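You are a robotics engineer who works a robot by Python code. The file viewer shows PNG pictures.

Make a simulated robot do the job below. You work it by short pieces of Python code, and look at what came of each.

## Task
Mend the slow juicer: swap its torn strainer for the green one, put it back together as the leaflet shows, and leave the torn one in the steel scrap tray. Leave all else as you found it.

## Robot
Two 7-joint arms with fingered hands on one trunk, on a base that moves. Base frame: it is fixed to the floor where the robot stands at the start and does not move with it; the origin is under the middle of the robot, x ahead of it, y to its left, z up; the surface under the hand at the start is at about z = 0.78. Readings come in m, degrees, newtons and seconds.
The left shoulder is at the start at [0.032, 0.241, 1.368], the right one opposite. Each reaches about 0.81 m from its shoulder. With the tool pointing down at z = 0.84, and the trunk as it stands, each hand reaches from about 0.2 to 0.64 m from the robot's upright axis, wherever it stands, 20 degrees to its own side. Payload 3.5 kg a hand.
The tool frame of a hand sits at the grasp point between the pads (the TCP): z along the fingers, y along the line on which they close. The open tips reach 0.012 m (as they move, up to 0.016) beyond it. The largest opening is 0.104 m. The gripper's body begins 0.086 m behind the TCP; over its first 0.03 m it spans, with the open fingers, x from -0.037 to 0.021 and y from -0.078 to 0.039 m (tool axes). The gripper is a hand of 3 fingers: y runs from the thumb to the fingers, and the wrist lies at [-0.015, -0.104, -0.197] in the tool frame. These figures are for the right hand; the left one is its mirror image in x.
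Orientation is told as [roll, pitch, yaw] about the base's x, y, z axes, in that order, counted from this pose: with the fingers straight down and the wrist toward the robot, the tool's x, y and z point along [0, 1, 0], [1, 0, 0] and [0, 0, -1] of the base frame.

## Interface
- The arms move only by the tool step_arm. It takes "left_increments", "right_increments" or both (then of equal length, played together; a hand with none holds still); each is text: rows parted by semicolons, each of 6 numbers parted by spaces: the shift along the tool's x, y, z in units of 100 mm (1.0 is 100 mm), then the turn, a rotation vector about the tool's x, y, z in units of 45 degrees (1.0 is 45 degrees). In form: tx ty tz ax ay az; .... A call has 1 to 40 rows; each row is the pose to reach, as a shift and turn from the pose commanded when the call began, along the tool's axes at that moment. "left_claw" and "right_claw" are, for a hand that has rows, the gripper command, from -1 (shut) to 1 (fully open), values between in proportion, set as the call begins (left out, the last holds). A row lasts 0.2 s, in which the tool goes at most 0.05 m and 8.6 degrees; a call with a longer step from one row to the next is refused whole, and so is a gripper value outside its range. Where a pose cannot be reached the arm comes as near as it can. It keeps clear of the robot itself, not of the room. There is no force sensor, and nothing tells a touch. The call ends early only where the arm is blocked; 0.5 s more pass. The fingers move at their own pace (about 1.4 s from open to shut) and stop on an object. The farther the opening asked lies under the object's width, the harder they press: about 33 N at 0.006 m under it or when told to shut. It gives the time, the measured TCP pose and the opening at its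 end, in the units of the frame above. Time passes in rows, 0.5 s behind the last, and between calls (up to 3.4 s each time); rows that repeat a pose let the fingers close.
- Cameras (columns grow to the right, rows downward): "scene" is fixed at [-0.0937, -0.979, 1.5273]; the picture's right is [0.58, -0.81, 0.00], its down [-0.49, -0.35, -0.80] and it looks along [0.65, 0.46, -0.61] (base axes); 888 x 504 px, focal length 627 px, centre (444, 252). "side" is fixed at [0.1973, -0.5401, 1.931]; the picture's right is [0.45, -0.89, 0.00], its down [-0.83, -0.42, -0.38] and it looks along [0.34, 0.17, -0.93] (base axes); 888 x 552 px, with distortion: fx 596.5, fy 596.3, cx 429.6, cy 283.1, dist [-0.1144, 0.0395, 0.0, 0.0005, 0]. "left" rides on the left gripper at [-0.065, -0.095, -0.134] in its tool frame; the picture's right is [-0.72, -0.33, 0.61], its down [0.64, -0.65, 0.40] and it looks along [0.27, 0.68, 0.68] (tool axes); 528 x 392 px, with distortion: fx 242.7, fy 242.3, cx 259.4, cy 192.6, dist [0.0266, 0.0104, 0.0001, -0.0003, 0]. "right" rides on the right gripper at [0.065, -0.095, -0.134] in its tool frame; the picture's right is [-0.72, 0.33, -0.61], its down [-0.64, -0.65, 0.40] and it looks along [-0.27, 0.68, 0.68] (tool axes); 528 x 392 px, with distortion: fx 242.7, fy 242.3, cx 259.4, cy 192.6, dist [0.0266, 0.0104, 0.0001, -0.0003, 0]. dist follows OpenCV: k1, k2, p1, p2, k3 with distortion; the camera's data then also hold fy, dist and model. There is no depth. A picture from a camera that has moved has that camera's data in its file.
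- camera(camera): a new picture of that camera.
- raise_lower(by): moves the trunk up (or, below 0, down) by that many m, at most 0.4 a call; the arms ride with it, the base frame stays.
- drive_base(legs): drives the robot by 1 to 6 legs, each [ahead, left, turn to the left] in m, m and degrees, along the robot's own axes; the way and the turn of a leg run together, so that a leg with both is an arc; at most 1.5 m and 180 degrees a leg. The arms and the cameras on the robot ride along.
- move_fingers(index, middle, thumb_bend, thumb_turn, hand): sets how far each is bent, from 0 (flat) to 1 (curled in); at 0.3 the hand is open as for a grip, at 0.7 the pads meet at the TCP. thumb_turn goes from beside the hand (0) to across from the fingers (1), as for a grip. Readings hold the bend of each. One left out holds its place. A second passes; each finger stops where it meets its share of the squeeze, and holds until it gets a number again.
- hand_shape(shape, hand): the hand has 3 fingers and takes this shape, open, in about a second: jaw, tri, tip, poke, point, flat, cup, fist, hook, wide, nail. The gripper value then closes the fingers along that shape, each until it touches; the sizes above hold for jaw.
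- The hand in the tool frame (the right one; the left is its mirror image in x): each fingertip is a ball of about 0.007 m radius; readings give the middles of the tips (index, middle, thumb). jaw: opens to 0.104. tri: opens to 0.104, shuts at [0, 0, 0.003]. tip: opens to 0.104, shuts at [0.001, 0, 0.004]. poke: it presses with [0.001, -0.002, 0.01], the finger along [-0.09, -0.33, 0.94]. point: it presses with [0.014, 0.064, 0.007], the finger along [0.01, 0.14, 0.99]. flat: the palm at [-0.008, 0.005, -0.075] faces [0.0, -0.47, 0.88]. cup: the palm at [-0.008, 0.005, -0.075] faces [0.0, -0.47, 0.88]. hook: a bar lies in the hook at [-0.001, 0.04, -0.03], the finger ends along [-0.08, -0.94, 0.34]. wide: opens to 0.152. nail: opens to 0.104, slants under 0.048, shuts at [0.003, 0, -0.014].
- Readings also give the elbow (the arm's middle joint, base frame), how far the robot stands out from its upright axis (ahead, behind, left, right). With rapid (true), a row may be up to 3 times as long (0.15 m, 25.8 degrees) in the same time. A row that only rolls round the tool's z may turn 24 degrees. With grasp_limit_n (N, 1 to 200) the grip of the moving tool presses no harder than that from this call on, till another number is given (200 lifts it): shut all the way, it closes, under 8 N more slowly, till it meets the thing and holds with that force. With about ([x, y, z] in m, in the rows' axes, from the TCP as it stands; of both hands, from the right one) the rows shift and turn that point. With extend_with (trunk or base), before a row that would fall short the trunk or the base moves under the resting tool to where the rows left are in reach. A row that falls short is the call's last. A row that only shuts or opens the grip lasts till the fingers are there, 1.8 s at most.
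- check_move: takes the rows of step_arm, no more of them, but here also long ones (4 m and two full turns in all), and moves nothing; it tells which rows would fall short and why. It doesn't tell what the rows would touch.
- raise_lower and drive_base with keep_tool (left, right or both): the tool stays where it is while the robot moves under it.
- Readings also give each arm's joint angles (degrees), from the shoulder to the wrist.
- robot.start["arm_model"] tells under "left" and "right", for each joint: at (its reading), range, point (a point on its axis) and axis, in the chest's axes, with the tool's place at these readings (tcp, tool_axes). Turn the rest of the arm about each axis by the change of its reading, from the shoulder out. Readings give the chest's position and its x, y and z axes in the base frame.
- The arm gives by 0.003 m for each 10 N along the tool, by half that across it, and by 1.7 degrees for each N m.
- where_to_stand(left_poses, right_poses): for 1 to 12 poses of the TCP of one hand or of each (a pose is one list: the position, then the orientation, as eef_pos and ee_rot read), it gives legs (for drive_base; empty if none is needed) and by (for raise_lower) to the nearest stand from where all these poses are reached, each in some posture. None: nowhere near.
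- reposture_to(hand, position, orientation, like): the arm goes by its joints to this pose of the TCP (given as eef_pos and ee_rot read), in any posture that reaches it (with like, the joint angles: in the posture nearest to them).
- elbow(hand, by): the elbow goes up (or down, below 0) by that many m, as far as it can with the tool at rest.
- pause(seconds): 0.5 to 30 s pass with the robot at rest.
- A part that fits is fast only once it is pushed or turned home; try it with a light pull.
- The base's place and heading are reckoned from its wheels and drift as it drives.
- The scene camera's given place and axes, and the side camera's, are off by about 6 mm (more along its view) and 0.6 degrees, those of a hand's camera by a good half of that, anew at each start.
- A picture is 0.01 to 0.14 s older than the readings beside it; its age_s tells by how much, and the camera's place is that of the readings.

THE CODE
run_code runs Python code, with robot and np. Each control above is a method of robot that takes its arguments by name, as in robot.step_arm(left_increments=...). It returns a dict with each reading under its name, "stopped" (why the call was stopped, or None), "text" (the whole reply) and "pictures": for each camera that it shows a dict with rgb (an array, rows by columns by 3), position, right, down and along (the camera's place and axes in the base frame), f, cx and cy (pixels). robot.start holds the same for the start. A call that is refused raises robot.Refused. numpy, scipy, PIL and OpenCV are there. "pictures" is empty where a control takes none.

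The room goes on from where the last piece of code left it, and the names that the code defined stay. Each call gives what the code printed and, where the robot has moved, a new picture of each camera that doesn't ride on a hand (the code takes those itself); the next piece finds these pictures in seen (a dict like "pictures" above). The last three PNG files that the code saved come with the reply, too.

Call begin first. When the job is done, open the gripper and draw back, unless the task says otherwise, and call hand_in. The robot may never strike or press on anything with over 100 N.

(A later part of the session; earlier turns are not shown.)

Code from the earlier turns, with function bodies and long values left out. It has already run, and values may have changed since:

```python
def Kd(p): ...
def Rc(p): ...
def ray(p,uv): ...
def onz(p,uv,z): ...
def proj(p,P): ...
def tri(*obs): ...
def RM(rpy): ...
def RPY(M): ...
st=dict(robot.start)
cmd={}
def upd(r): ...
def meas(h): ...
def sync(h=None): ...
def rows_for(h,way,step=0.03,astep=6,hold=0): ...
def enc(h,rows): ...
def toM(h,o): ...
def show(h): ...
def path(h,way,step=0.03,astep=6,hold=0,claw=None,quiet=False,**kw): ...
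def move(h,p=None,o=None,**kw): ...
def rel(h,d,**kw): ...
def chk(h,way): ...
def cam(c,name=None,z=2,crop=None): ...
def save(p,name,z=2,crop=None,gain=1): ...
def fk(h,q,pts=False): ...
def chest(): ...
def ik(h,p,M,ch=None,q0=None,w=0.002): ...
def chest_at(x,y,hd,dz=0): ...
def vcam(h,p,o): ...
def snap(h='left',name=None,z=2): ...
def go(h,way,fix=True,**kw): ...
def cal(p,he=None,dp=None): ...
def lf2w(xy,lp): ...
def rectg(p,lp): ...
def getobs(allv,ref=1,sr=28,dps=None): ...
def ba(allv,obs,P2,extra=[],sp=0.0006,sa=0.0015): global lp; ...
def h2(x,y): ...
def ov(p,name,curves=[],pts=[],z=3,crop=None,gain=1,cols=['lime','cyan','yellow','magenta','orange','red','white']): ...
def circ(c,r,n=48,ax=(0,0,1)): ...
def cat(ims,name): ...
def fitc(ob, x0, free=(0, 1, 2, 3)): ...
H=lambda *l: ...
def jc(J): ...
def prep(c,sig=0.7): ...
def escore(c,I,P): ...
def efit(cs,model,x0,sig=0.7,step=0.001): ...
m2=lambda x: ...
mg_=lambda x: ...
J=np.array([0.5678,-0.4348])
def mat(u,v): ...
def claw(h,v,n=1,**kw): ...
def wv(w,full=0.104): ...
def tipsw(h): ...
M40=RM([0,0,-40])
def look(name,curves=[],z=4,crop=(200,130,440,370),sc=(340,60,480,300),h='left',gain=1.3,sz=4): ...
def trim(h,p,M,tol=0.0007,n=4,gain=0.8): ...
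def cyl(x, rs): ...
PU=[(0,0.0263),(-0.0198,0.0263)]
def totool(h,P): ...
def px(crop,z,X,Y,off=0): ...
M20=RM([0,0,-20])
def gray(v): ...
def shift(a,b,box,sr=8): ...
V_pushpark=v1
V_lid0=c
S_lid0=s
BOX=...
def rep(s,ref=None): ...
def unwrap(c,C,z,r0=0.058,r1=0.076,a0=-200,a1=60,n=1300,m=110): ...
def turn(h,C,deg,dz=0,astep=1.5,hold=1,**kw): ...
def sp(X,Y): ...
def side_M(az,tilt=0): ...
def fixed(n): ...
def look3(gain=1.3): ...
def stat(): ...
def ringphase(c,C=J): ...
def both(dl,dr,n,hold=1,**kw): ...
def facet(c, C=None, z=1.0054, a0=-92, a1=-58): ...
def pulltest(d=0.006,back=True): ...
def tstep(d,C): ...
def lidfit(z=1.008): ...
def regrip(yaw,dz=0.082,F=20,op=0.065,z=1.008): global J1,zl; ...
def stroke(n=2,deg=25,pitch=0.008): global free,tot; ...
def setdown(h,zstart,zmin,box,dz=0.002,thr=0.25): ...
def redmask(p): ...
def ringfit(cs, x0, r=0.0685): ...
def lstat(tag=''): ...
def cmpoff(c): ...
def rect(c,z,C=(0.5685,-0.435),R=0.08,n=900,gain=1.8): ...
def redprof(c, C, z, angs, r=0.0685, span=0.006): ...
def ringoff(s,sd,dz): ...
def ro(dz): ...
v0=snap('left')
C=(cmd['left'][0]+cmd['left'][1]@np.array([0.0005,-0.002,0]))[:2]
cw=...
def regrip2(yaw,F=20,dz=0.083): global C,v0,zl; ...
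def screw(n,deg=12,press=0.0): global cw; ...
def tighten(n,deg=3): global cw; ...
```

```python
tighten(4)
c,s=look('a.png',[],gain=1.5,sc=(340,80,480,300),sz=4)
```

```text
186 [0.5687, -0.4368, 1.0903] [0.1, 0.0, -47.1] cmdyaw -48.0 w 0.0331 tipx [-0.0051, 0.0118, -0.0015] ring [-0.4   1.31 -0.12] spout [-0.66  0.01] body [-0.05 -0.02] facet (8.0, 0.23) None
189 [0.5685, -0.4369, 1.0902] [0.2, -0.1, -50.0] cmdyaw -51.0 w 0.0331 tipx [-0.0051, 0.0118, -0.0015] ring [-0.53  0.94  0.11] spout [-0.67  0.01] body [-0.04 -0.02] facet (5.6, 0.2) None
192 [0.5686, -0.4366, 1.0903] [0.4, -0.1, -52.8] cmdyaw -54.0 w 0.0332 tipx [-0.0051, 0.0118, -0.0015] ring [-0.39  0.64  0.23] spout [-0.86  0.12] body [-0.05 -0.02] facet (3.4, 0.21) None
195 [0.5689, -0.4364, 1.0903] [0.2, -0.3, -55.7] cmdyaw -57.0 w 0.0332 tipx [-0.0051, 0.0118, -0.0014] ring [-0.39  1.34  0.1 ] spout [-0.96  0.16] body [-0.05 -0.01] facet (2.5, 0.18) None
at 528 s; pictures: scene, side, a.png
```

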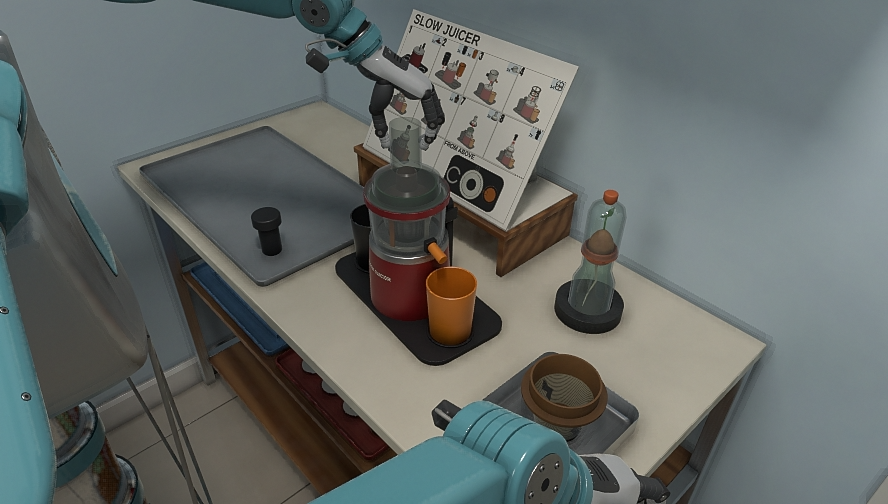

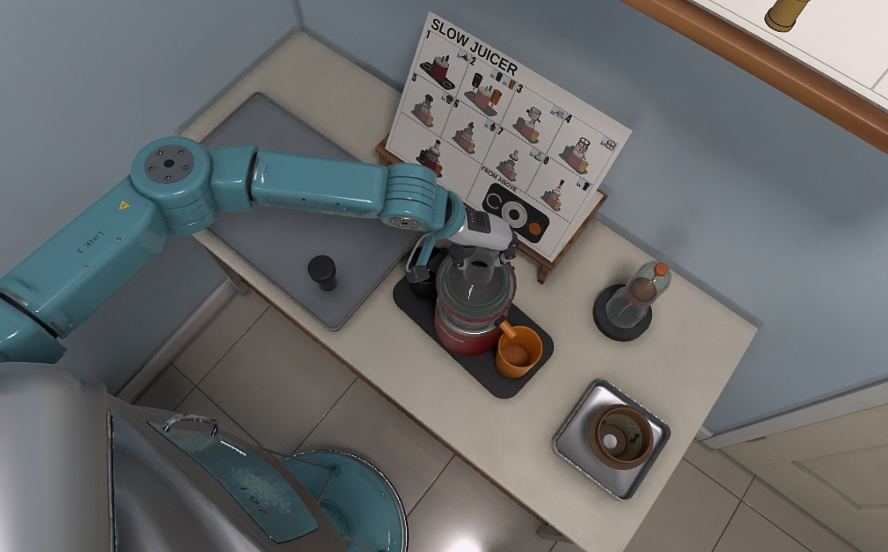

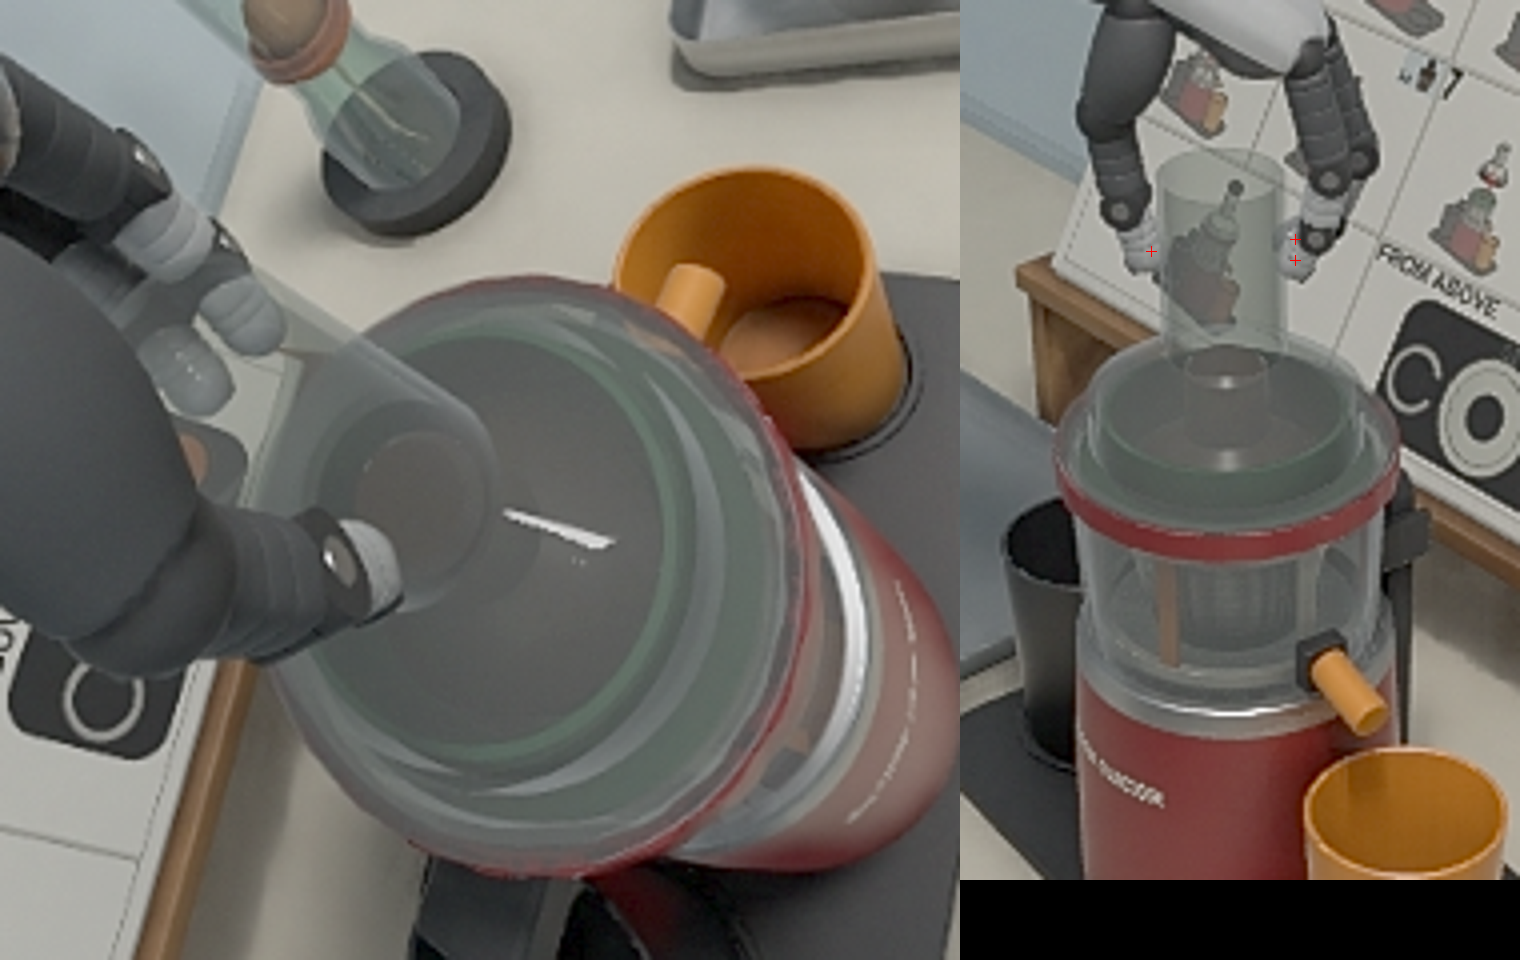

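```python
tighten(2,2.5)
turn('left',C,2.5,astep=2.5,hold=1,quiet=True)
claw('left',wv(0.066),3)
go('left',(np.array([0.5671,-0.4375,1.0935]),M40),step=0.012,astep=7)
c,s=look('a.png',[],gain=1.5,sc=(340,80,480,300),sz=4)
print('ring',ro(0.0),'facet',facet(c,J,z=1.0054),facet(cal(V_lid0),J,z=1.0054));rep(s)
cat([ov(cal(V_lid0),None,[],z=4,crop=(220,170,450,370),gain=1.5),ov(c,None,[],z=4,crop=(220,170,450,370),gain=1.5)],'b.png')
```

```text
197.5 [0.5703, -0.4362, 1.0903] [0.4, 0.1, -58.2] cmdyaw -59.5 w 0.033 tipx [-0.0036, 0.0118, -0.0027] ring [-0.32  0.89  0.22] spout [-0.97  0.17] body [-0.05 -0.01] facet (4.0, 0.18) None
200.0 [0.5704, -0.4359, 1.0895] [0.4, -0.1, -59.7] cmdyaw -62.0 w 0.033 tipx [-0.0054, 0.0118, -0.0043] ring [-0.32  1.08  0.22] spout [-0.99  0.17] body [-0.05 -0.01] facet (2.9, 0.12) None
resist
left w 0.0668 bend [0.44, 0.44, 0.45, 0.99] tips [[-0.0058, 0.0402, 0.0038], [0.0112, 0.0399, 0.0044], [-0.0004, -0.042, 0.0025]] pos [0.568, -0.4373, 1.0897] [0.3, 0.1, -59.7] None
left pos [ 0.5673 -0.4377  1.0938] rot [-0.1, 0.1, -39.9] w 0.0668 err [ 0.2 -0.2  0.3] q [85.1, 8.9, -94.6, 71.2, 60.8, -53.0, 43.5] elb [0.3942, -0.1007, 1.3281] t 532.8
ring [-0.23  1.53 -0.03] facet (3.4, 0.21) (0.1, 0.21)
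{'ringL': (-0.57, 0.0, 0.99), 'ringR': (-0.94, -0.62, 0.98), 'ringF': (-0.59, -0.47, 0.87), 'spout': (-0.97, 0.16, 0.97), 'fork': (-0.05, -0.03, 1.0), 'body': (-0.05, -0.01, 1.0), 'wiper': (-0.64, -0.41, 0.96)}
at 533 s; pictures: scene, side, a.png, b.png
```

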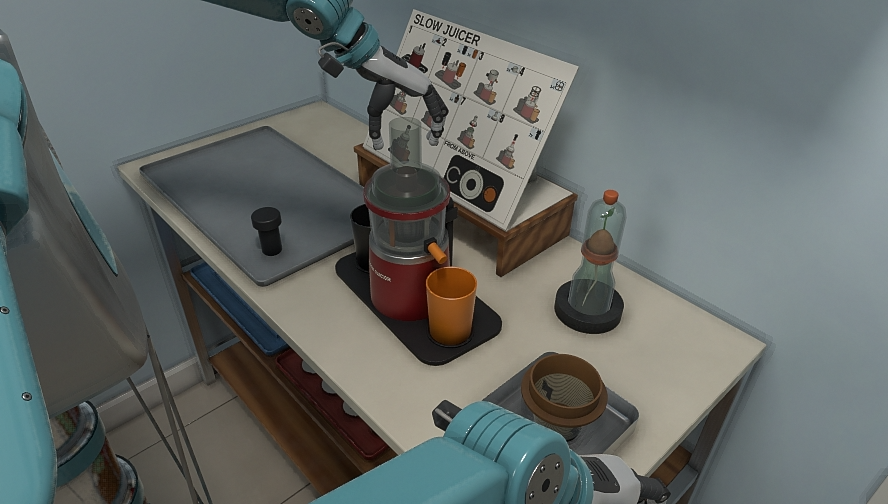

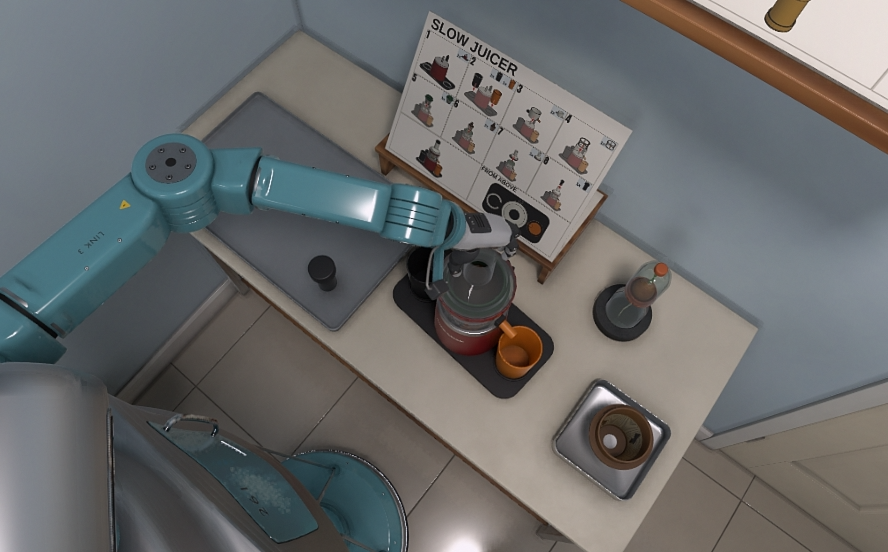

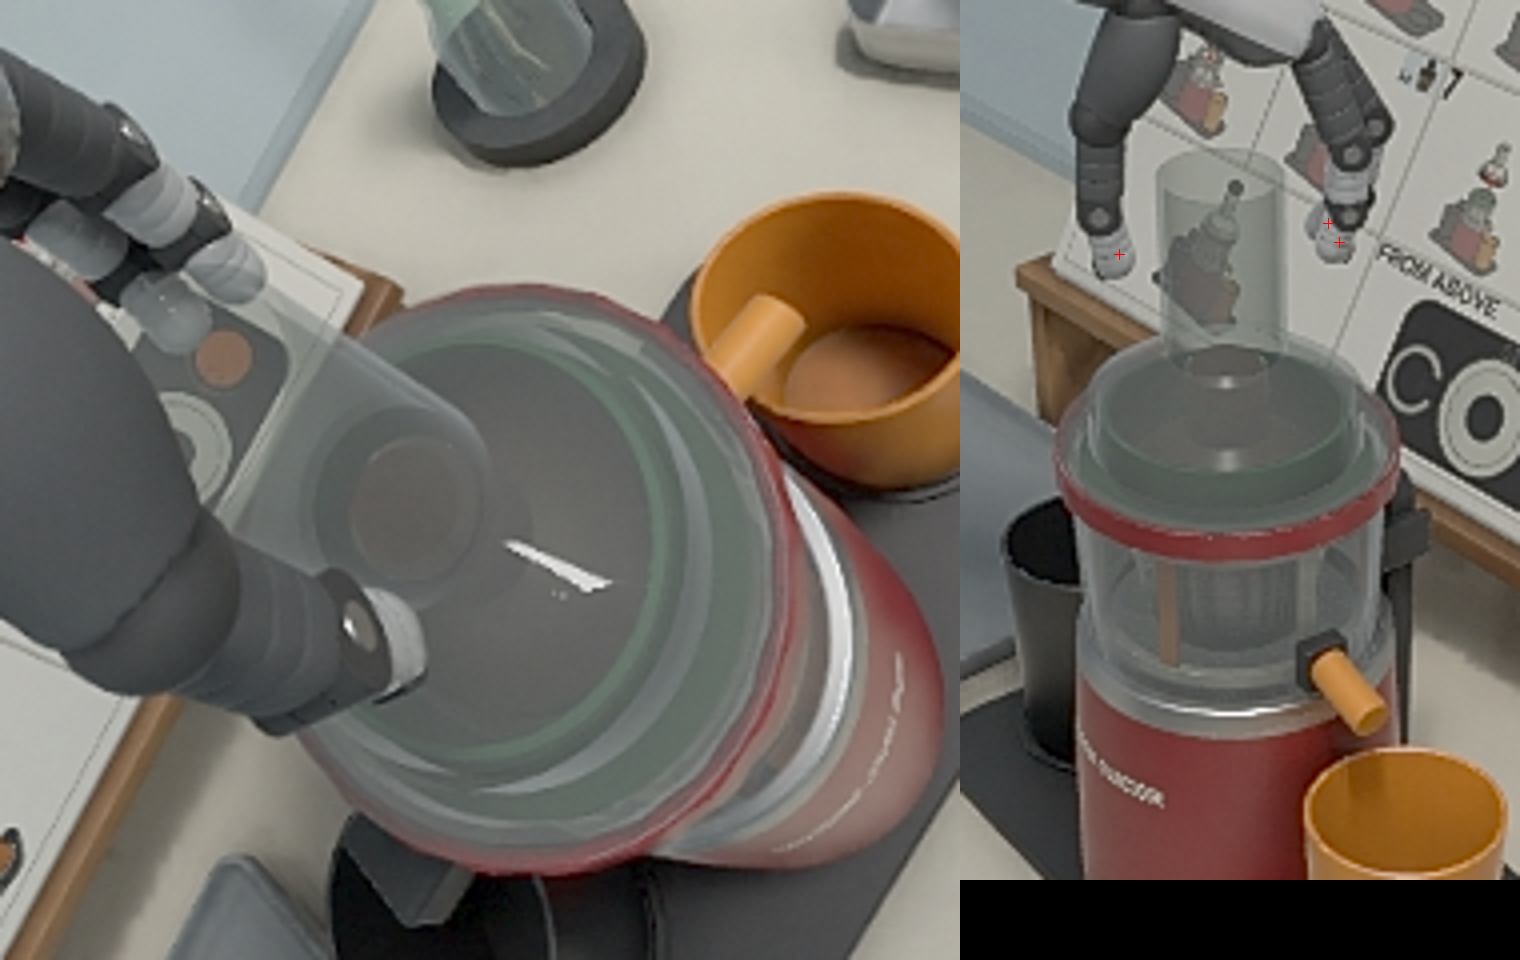

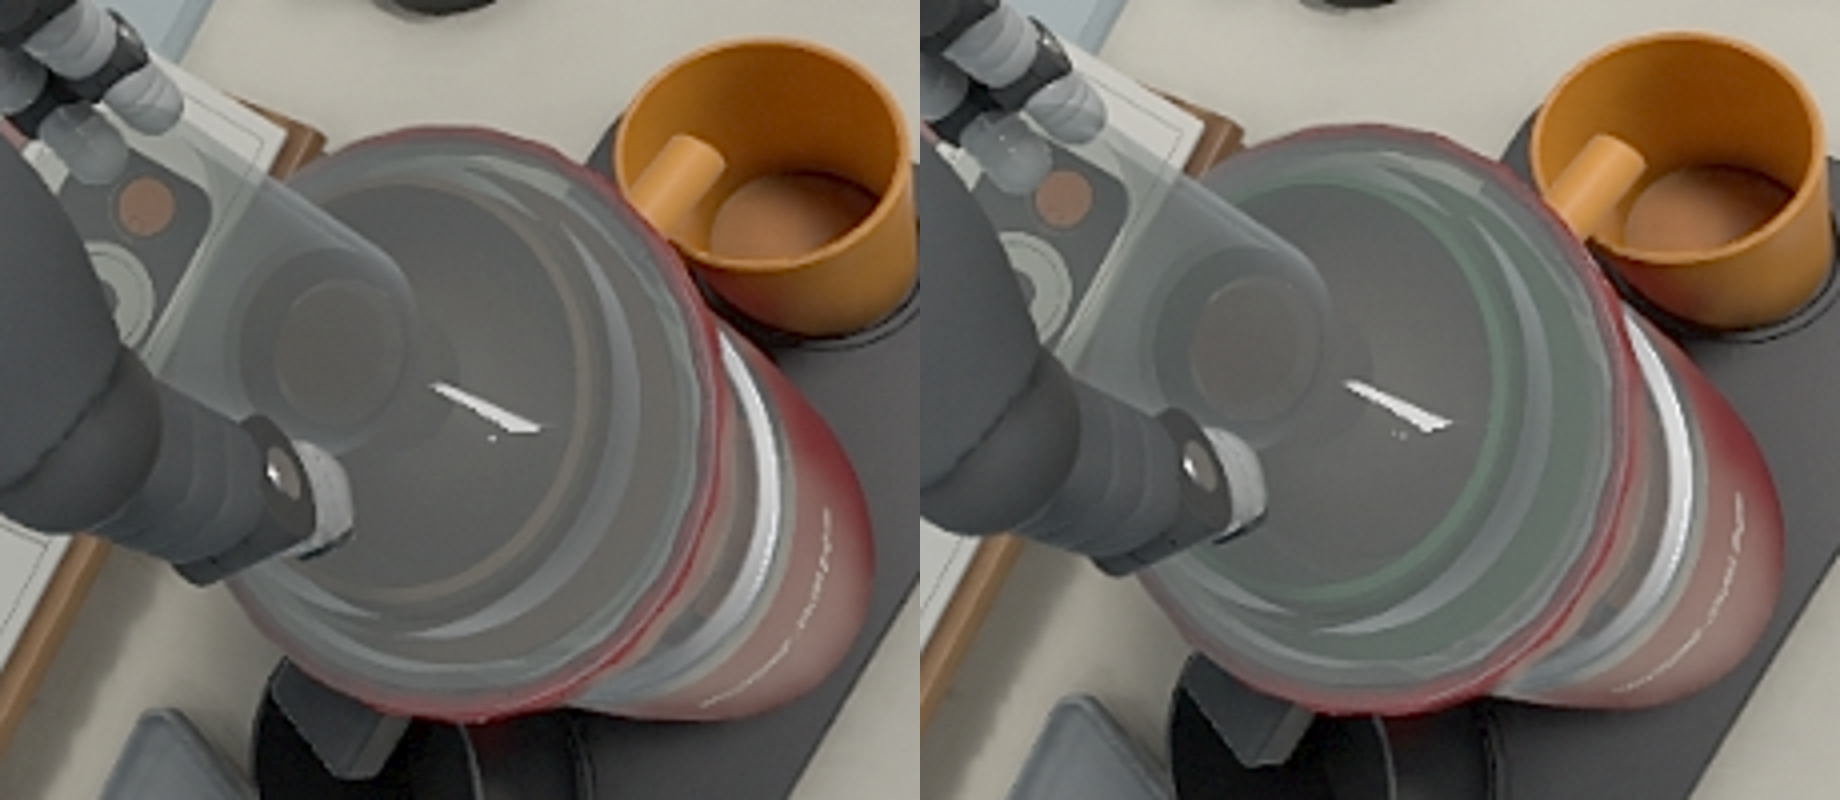

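```python
regrip2(-40,F=14)
for i in range(4):
    o=ro(0.0);e=-o[:2];print(i,o,shift(S_lid0,fixed('scene'),BOX['spout']))
    if np.hypot(*e)<0.6: break
    rel('left',np.r_[np.clip(e,-1.2,1.2)*0.001,0],quiet=True,hold=2)
print('held',ro(0.0))
claw('left',wv(0.066),3)
c,s=look('a.png',[],gain=1.5,sc=(340,80,480,300),sz=4)
print('ring',ro(0.0),'facet',facet(c,J,z=1.0054));rep(s)
```

```text
left w 0.0668 bend [0.44, 0.44, 0.45, 0.99] tips [[-0.0058, 0.0402, 0.0038], [0.0112, 0.0399, 0.0044], [-0.0004, -0.042, 0.0025]] pos [0.5674, -0.4375, 1.0937] [-0.2, 0.1, -39.9] None
free lid [-0.21  1.36  0.05] spout [-0.96  0.16  0.97]
  trim [-0.1 -0.6 -1. ] [-0.2, 0.1, -40.1]
left w 0.0376 bend [0.57, 0.57, 0.53, 1.0] tips [[-0.0072, 0.0243, 0.0038], [0.011, 0.023, 0.0037], [0.0003, -0.0321, 0.0024]] pos [0.5704, -0.437, 1.0873] [-0.1, 0.1, -40.1] None
gripped [-0.1   1.61 -0.16] facet (3.8, 0.2)
0 [-0.09  1.69 -0.24] [-0.97  0.17  0.97]
1 [-0.28  1.45  0.04] [-0.96  0.16  0.97]
2 [-0.36  1.42 -0.03] [-0.95  0.16  0.97]
3 [-0.89  0.38 -0.14] [-0.29  0.18  0.99]
held [-0.97  0.43 -0.2 ]
left w 0.0673 bend [0.44, 0.45, 0.44, 0.99] tips [[-0.0059, 0.0396, 0.004], [0.0113, 0.0406, 0.0031], [-0.0002, -0.0424, 0.0033]] pos [0.5699, -0.4409, 1.0884] [-0.2, 0.1, -40.1] None
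ring [-0.91  0.34 -0.12] facet (2.7, 0.27)
{'ringL': (-0.32, 0.11, 0.99), 'ringR': (-0.22, 0.03, 0.99), 'ringF': (0.11, 0.07, 0.96), 'spout': (-0.29, 0.19, 0.99), 'fork': (-0.01, -0.09, 1.0), 'body': (-0.05, -0.02, 1.0), 'wiper': (-0.16, 0.22, 0.98)}
at 542 s; pictures: scene, side, a.png
```

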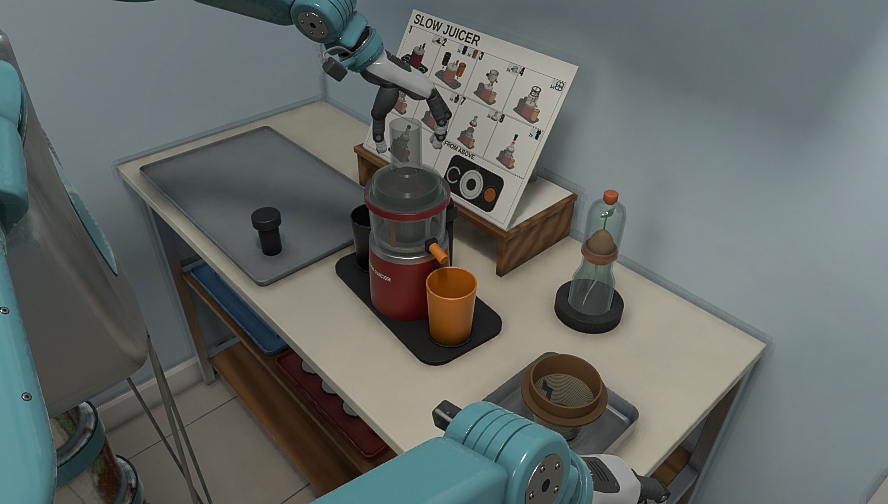

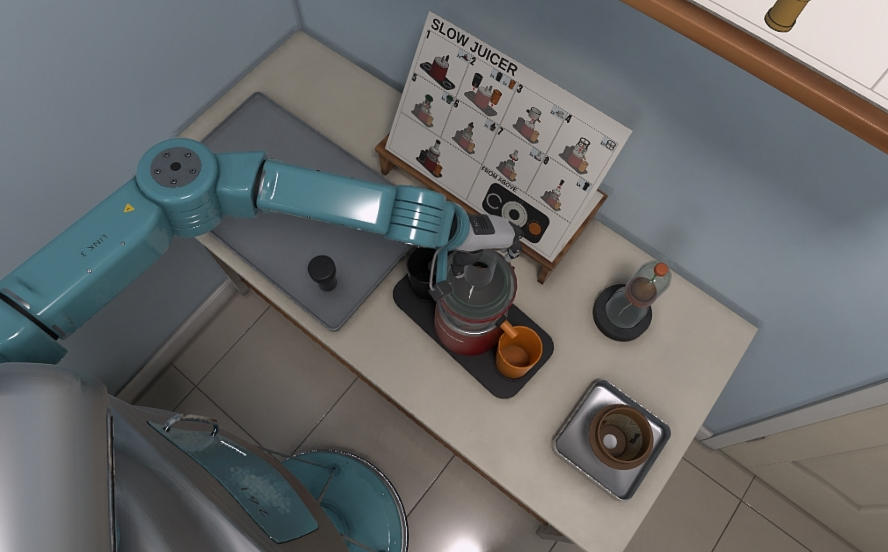

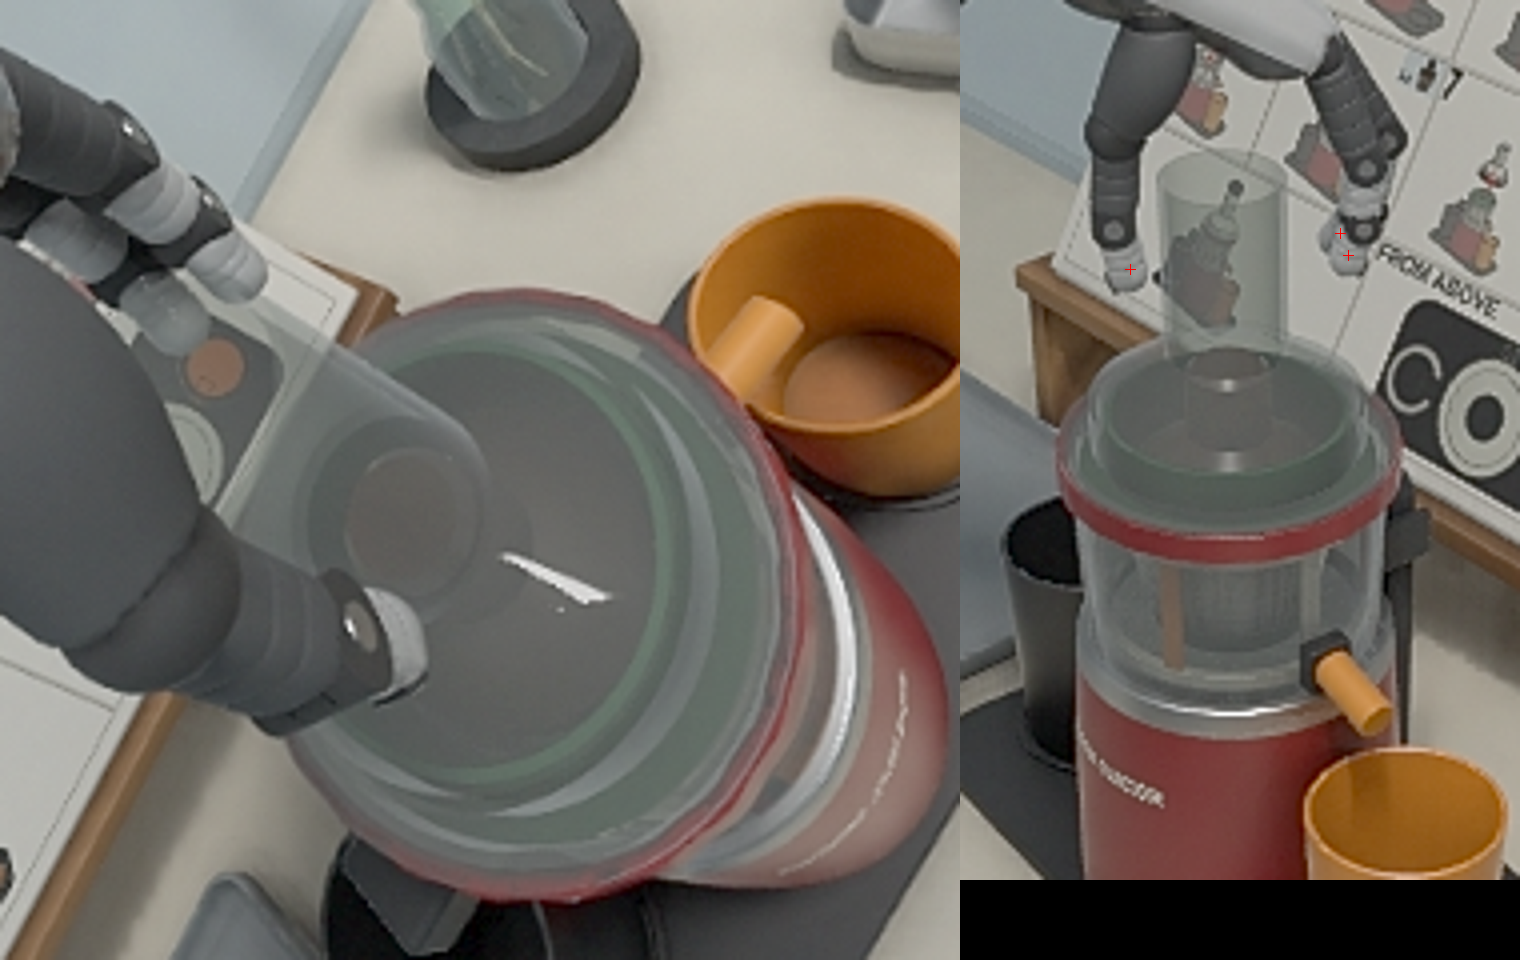

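```python
pp=np.array([0.5149,-0.138,0.859])
go('left',(np.array([0.568,-0.438,1.165]),M40),step=0.012)
go('left',[(np.array([0.55,-0.30,1.16]),M40),(np.array([0.52,-0.16,1.10]),M20),(np.r_[pp[:2],1.0],M20)],step=0.03)
claw('left',wv(0.074),3)
go('left',(np.r_[pp[:2],0.90],M20),step=0.02)
c,s=look('a.png',[],gain=1.5,sc=(200,120,340,300))
x,sc_=efit([c,s],lambda x:cyl([*x,0,0],PU),[pp[0],pp[1]+0.002,0.868]);print(x,sc_)
c,s=look('a.png',cyl([*x,0,0],PU),gain=1.5,sc=(200,120,340,300));XP=x
```

```text
left pos [ 0.5672 -0.4385  1.1652] rot [0.2, -0.1, -40.0] w 0.0673 err [-0.8 -0.5  0.2] q [91.0, 9.4, -89.7, 73.2, 65.5, -60.3, 40.8] elb [0.3961, -0.1014, 1.3632] t 543.7
left pos [ 0.5146 -0.1367  1.0014] rot [0.0, 0.0, -19.7] w 0.0673 err [-0.3  1.3  1.4] q [72.2, 59.2, -99.0, 113.2, 33.1, -50.7, 68.1] elb [0.3042, 0.143, 1.2992] t 548.3
left w 0.0751 bend [0.41, 0.42, 0.41, 0.99] tips [[-0.0064, 0.0432, 0.0035], [0.0107, 0.044, 0.0038], [-0.0004, -0.0446, 0.003]] pos [0.5147, -0.137, 1.0014] [0.0, 0.1, -19.7] None
left pos [ 0.514  -0.1377  0.9004] rot [0.0, 0.0, -20.3] w 0.0751 err [-0.9  0.3  0.4] q [59.6, 51.4, -99.7, 97.7, 19.7, -40.4, 74.7] elb [0.3099, 0.1169, 1.2505] t 550.8
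[ 0.5125 -0.1361  0.8677] 1.1663811815486294
at 551 s; pictures: scene, side, a.png
```

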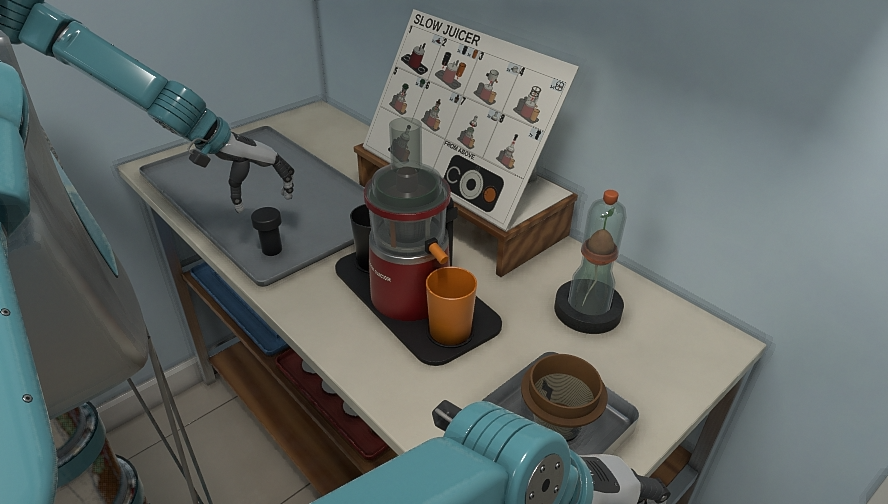

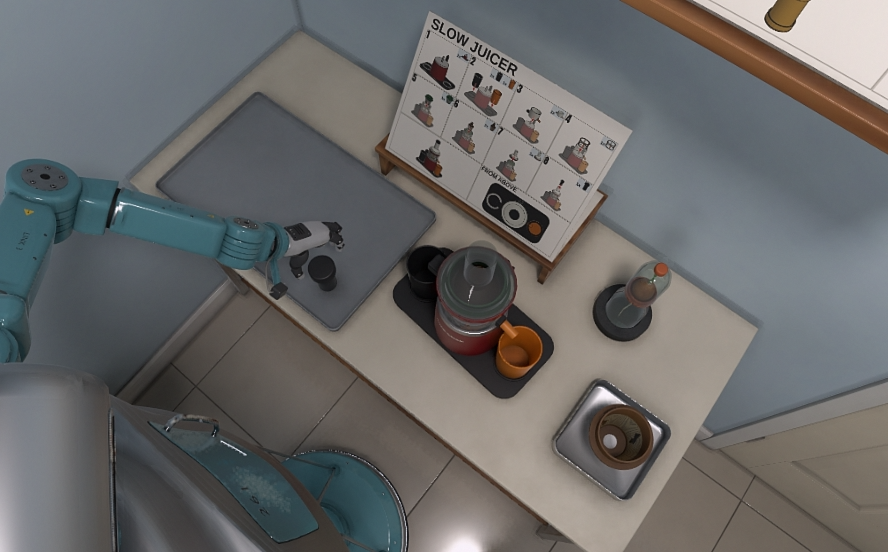

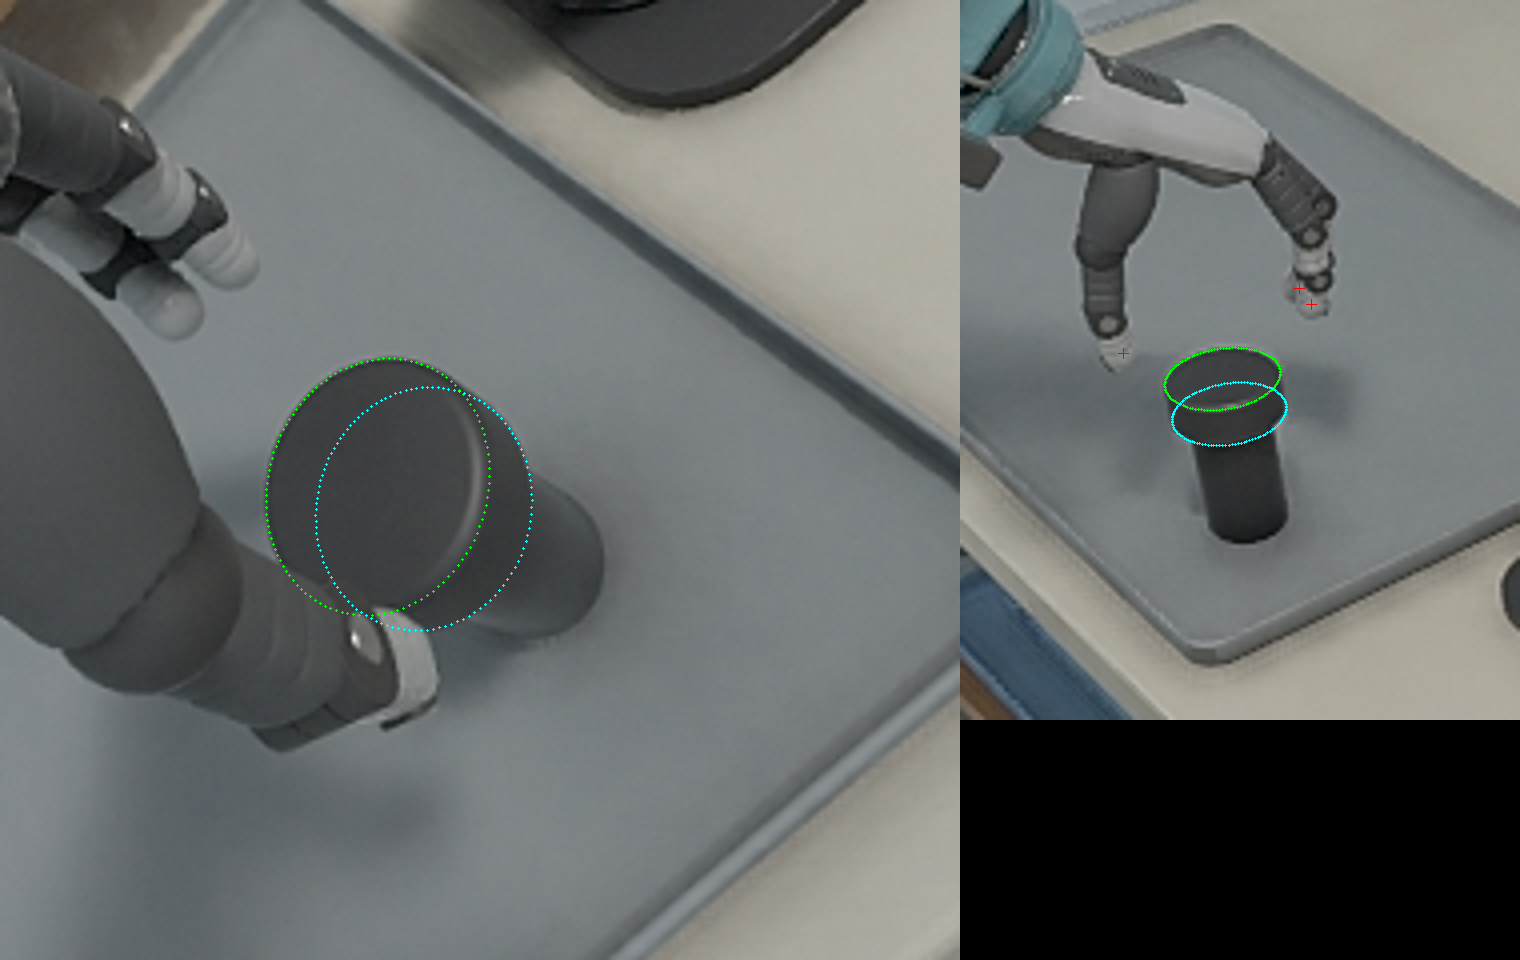

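```python
pg=np.r_[XP[:2],0.860]-M20@np.array([0.002,-0.0015,0])
go('left',(pg,M20),step=0.01)
c,s=look('a.png',[],gain=1.5,sc=(200,120,340,300))
x,sc_=efit([c,s],lambda x:cyl([*x,0,0],PU),XP);print(x,sc_,totool('left',x),shift(V_pushpark,c,(270,205,300,250)))
c0=c
claw('left',-1,8,grasp_limit_n=12)
c=cal(snap('left'));print('moved on closing',shift(c0,c,(270,205,300,250)));c0=c
sync('left');rel('left',[0,0,0.025],step=0.005)
c,s=look('a.png',[],gain=1.5,sc=(200,120,340,300));print('slip',shift(c0,c,(270,205,300,250)))
PU2=PU+[(-0.083,0.0184)]
x,sc_=efit([c,s],lambda x:cyl(x,PU2),[*XP[:2],0.893,0,0]);print(x,sc_,totool('left',x[:3]))
c,s=look('a.png',cyl(x,PU2),gain=1.5,sc=(200,120,340,300));Vph=c
```

```text
left pos [ 0.5128 -0.1376  0.8594] rot [0.3, -0.1, -20.2] w 0.0751 err [-0.4  0.9 -0.6] q [54.1, 47.2, -99.0, 90.2, 13.4, -37.0, 78.5] elb [0.3059, 0.1037, 1.2277] t 552.7
[ 0.5119 -0.137   0.8682] 1.05213968604978 [ 0.0003 -0.001  -0.0088] [-1.47 -0.98  0.99]
left w 0.045 bend [0.54, 0.54, 0.53, 1.0] tips [[-0.0068, 0.0277, 0.0048], [0.0107, 0.0272, 0.0039], [-0.0005, -0.033, 0.0029]] pos [0.5129, -0.1376, 0.8594] [0.3, -0.1, -20.2] None
moved on closing [0.94 1.19 1.  ]
left pos [ 0.5125 -0.138   0.8852] rot [0.3, -0.1, -20.2] w 0.045 err [-0.4 -0.4  0.8] q [56.7, 49.9, -98.8, 95.4, 16.5, -39.8, 76.3] elb [0.3036, 0.1143, 1.2379] t 556.9
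slip [-0.01  0.01  1.  ]
[ 0.5118 -0.1363  0.8931 -0.0004  0.0112] 1.4923906558851252 [ 0.0014 -0.0012 -0.0079]
at 557 s; pictures: scene, side, a.png
```

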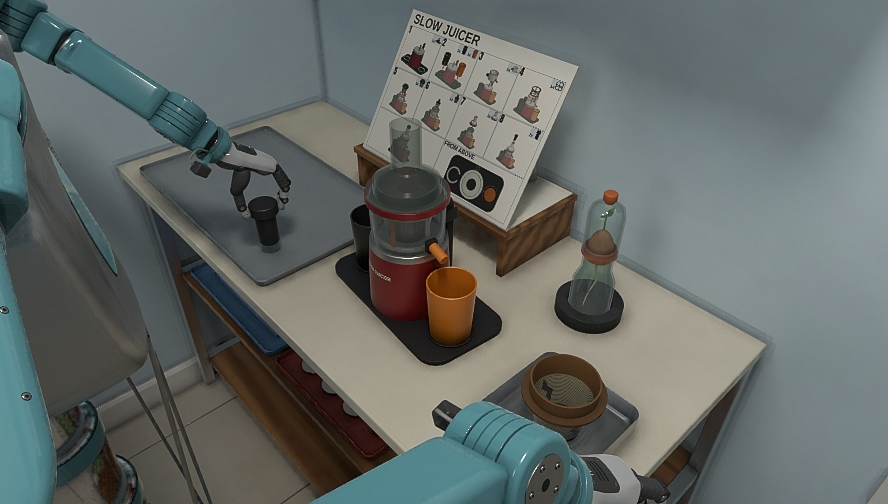

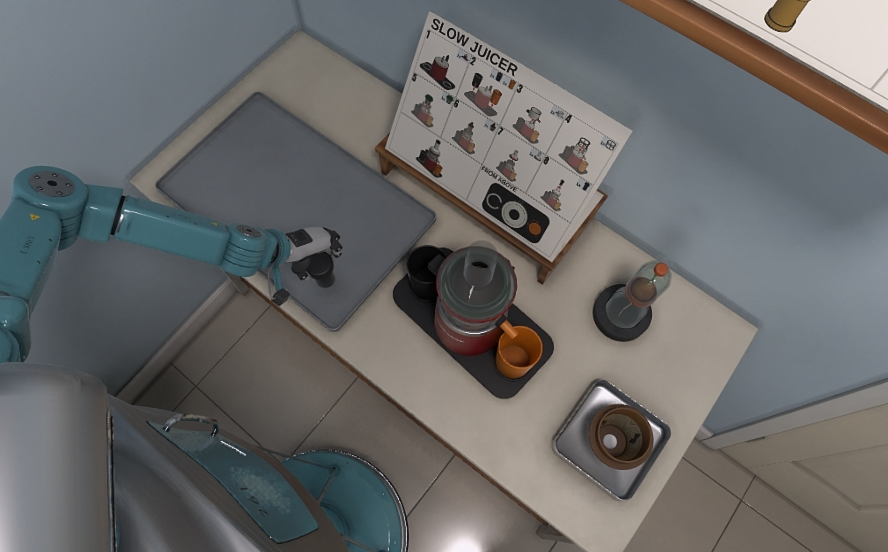

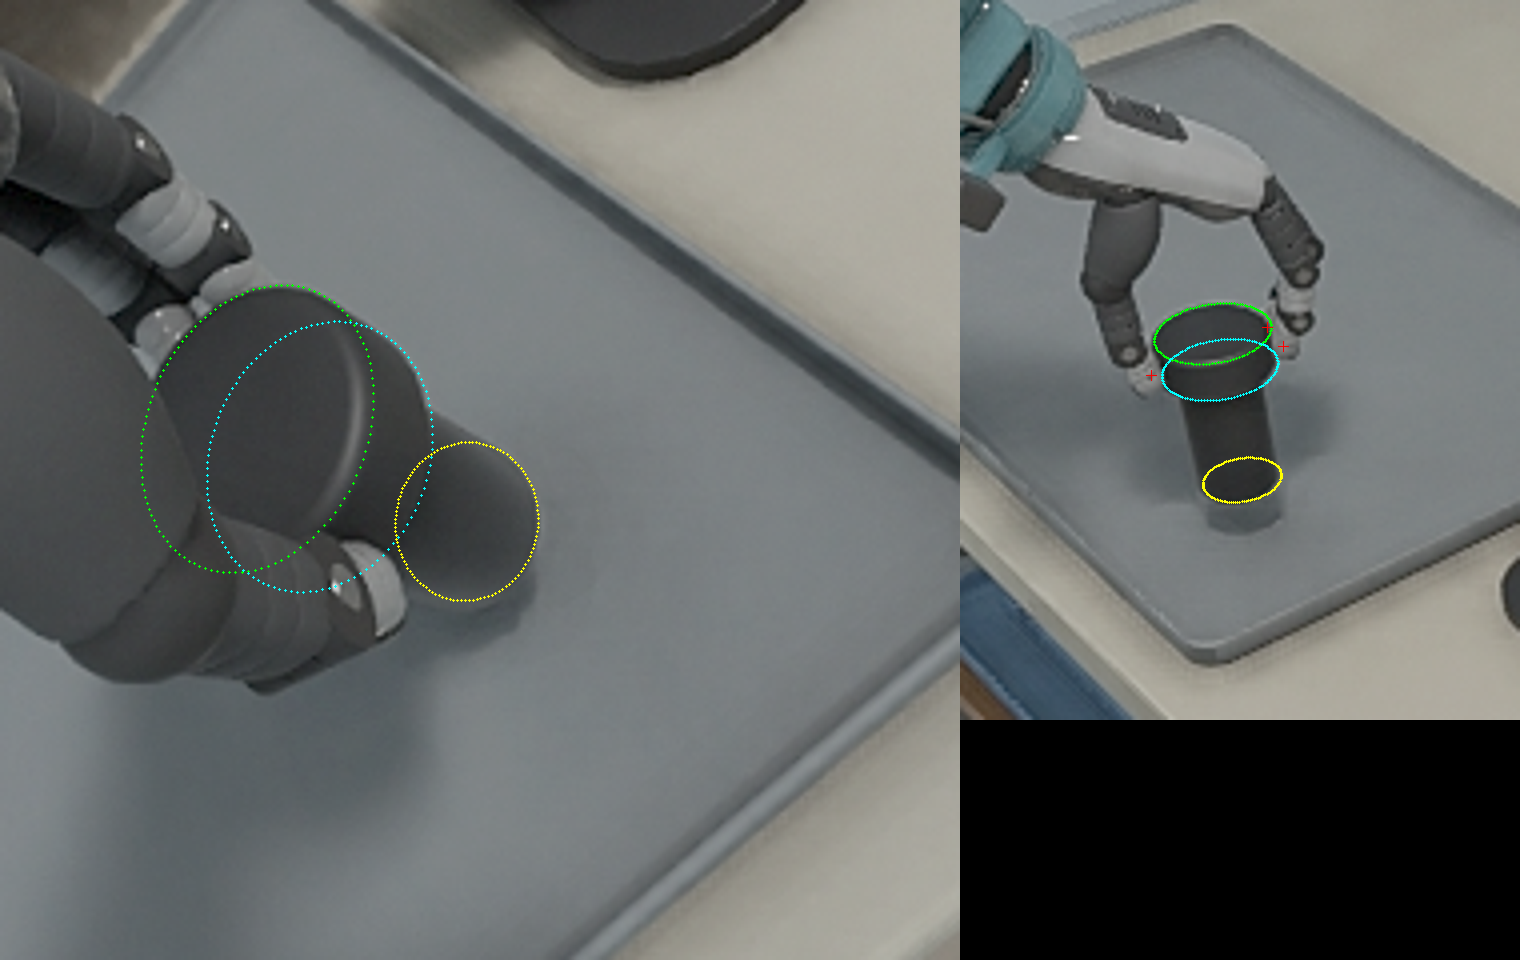

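```python
tgt=np.r_[0.5675,-0.4343,1.2035]-M40@np.array([0.0014,-0.0014,0])
go('left',[(np.array([0.513,-0.138,1.05]),M20),(np.array([0.53,-0.22,1.21]),M20),(np.array([0.555,-0.37,1.222]),M40),(np.r_[tgt[:2],1.22],M40)],step=0.02,quiet=True)
go('left',(tgt,M40),step=0.006)
c,s=look('a.png',[],gain=1.5,sc=(340,20,480,240))
x,sc_=efit([c,s],lambda x:cyl(x,PU2),[0.5675,-0.4343,1.2115,0,0]);print(x,sc_,totool('left',x[:3]),'bottom',x[:2]-0.083*x[3:])
xc,sc_=efit([c,s],lambda x:cyl([*x,0,0],[(0,0.0235),(-0.111,0.0685),(-0.1232,0.0685)]),[0.5672,-0.4343,1.1165]);print('chute',xc,sc_)
c,s=look('a.png',cyl(x,PU2)+cyl([*xc,0,0],[(0,0.0235)]),gain=1.5,sc=(360,40,460,170),sz=7,crop=(220,180,400,330),z=5)
```

```text
left pos [ 0.5662 -0.4383  1.2039] rot [-0.1, -0.2, -40.0] w 0.0437 err [-1.5 -2.   0.4] q [95.3, 9.7, -88.3, 73.4, 69.8, -63.0, 39.7] elb [0.3961, -0.099, 1.3837] t 566.6
[ 0.5648 -0.4352  1.2122  0.0141 -0.0123] 1.595186087589615 [ 0.0015 -0.003  -0.0083] bottom [ 0.5637 -0.4342]
chute [ 0.5656 -0.4361  1.118 ] 1.6111587205453815
at 567 s; pictures: scene, side, a.png
```

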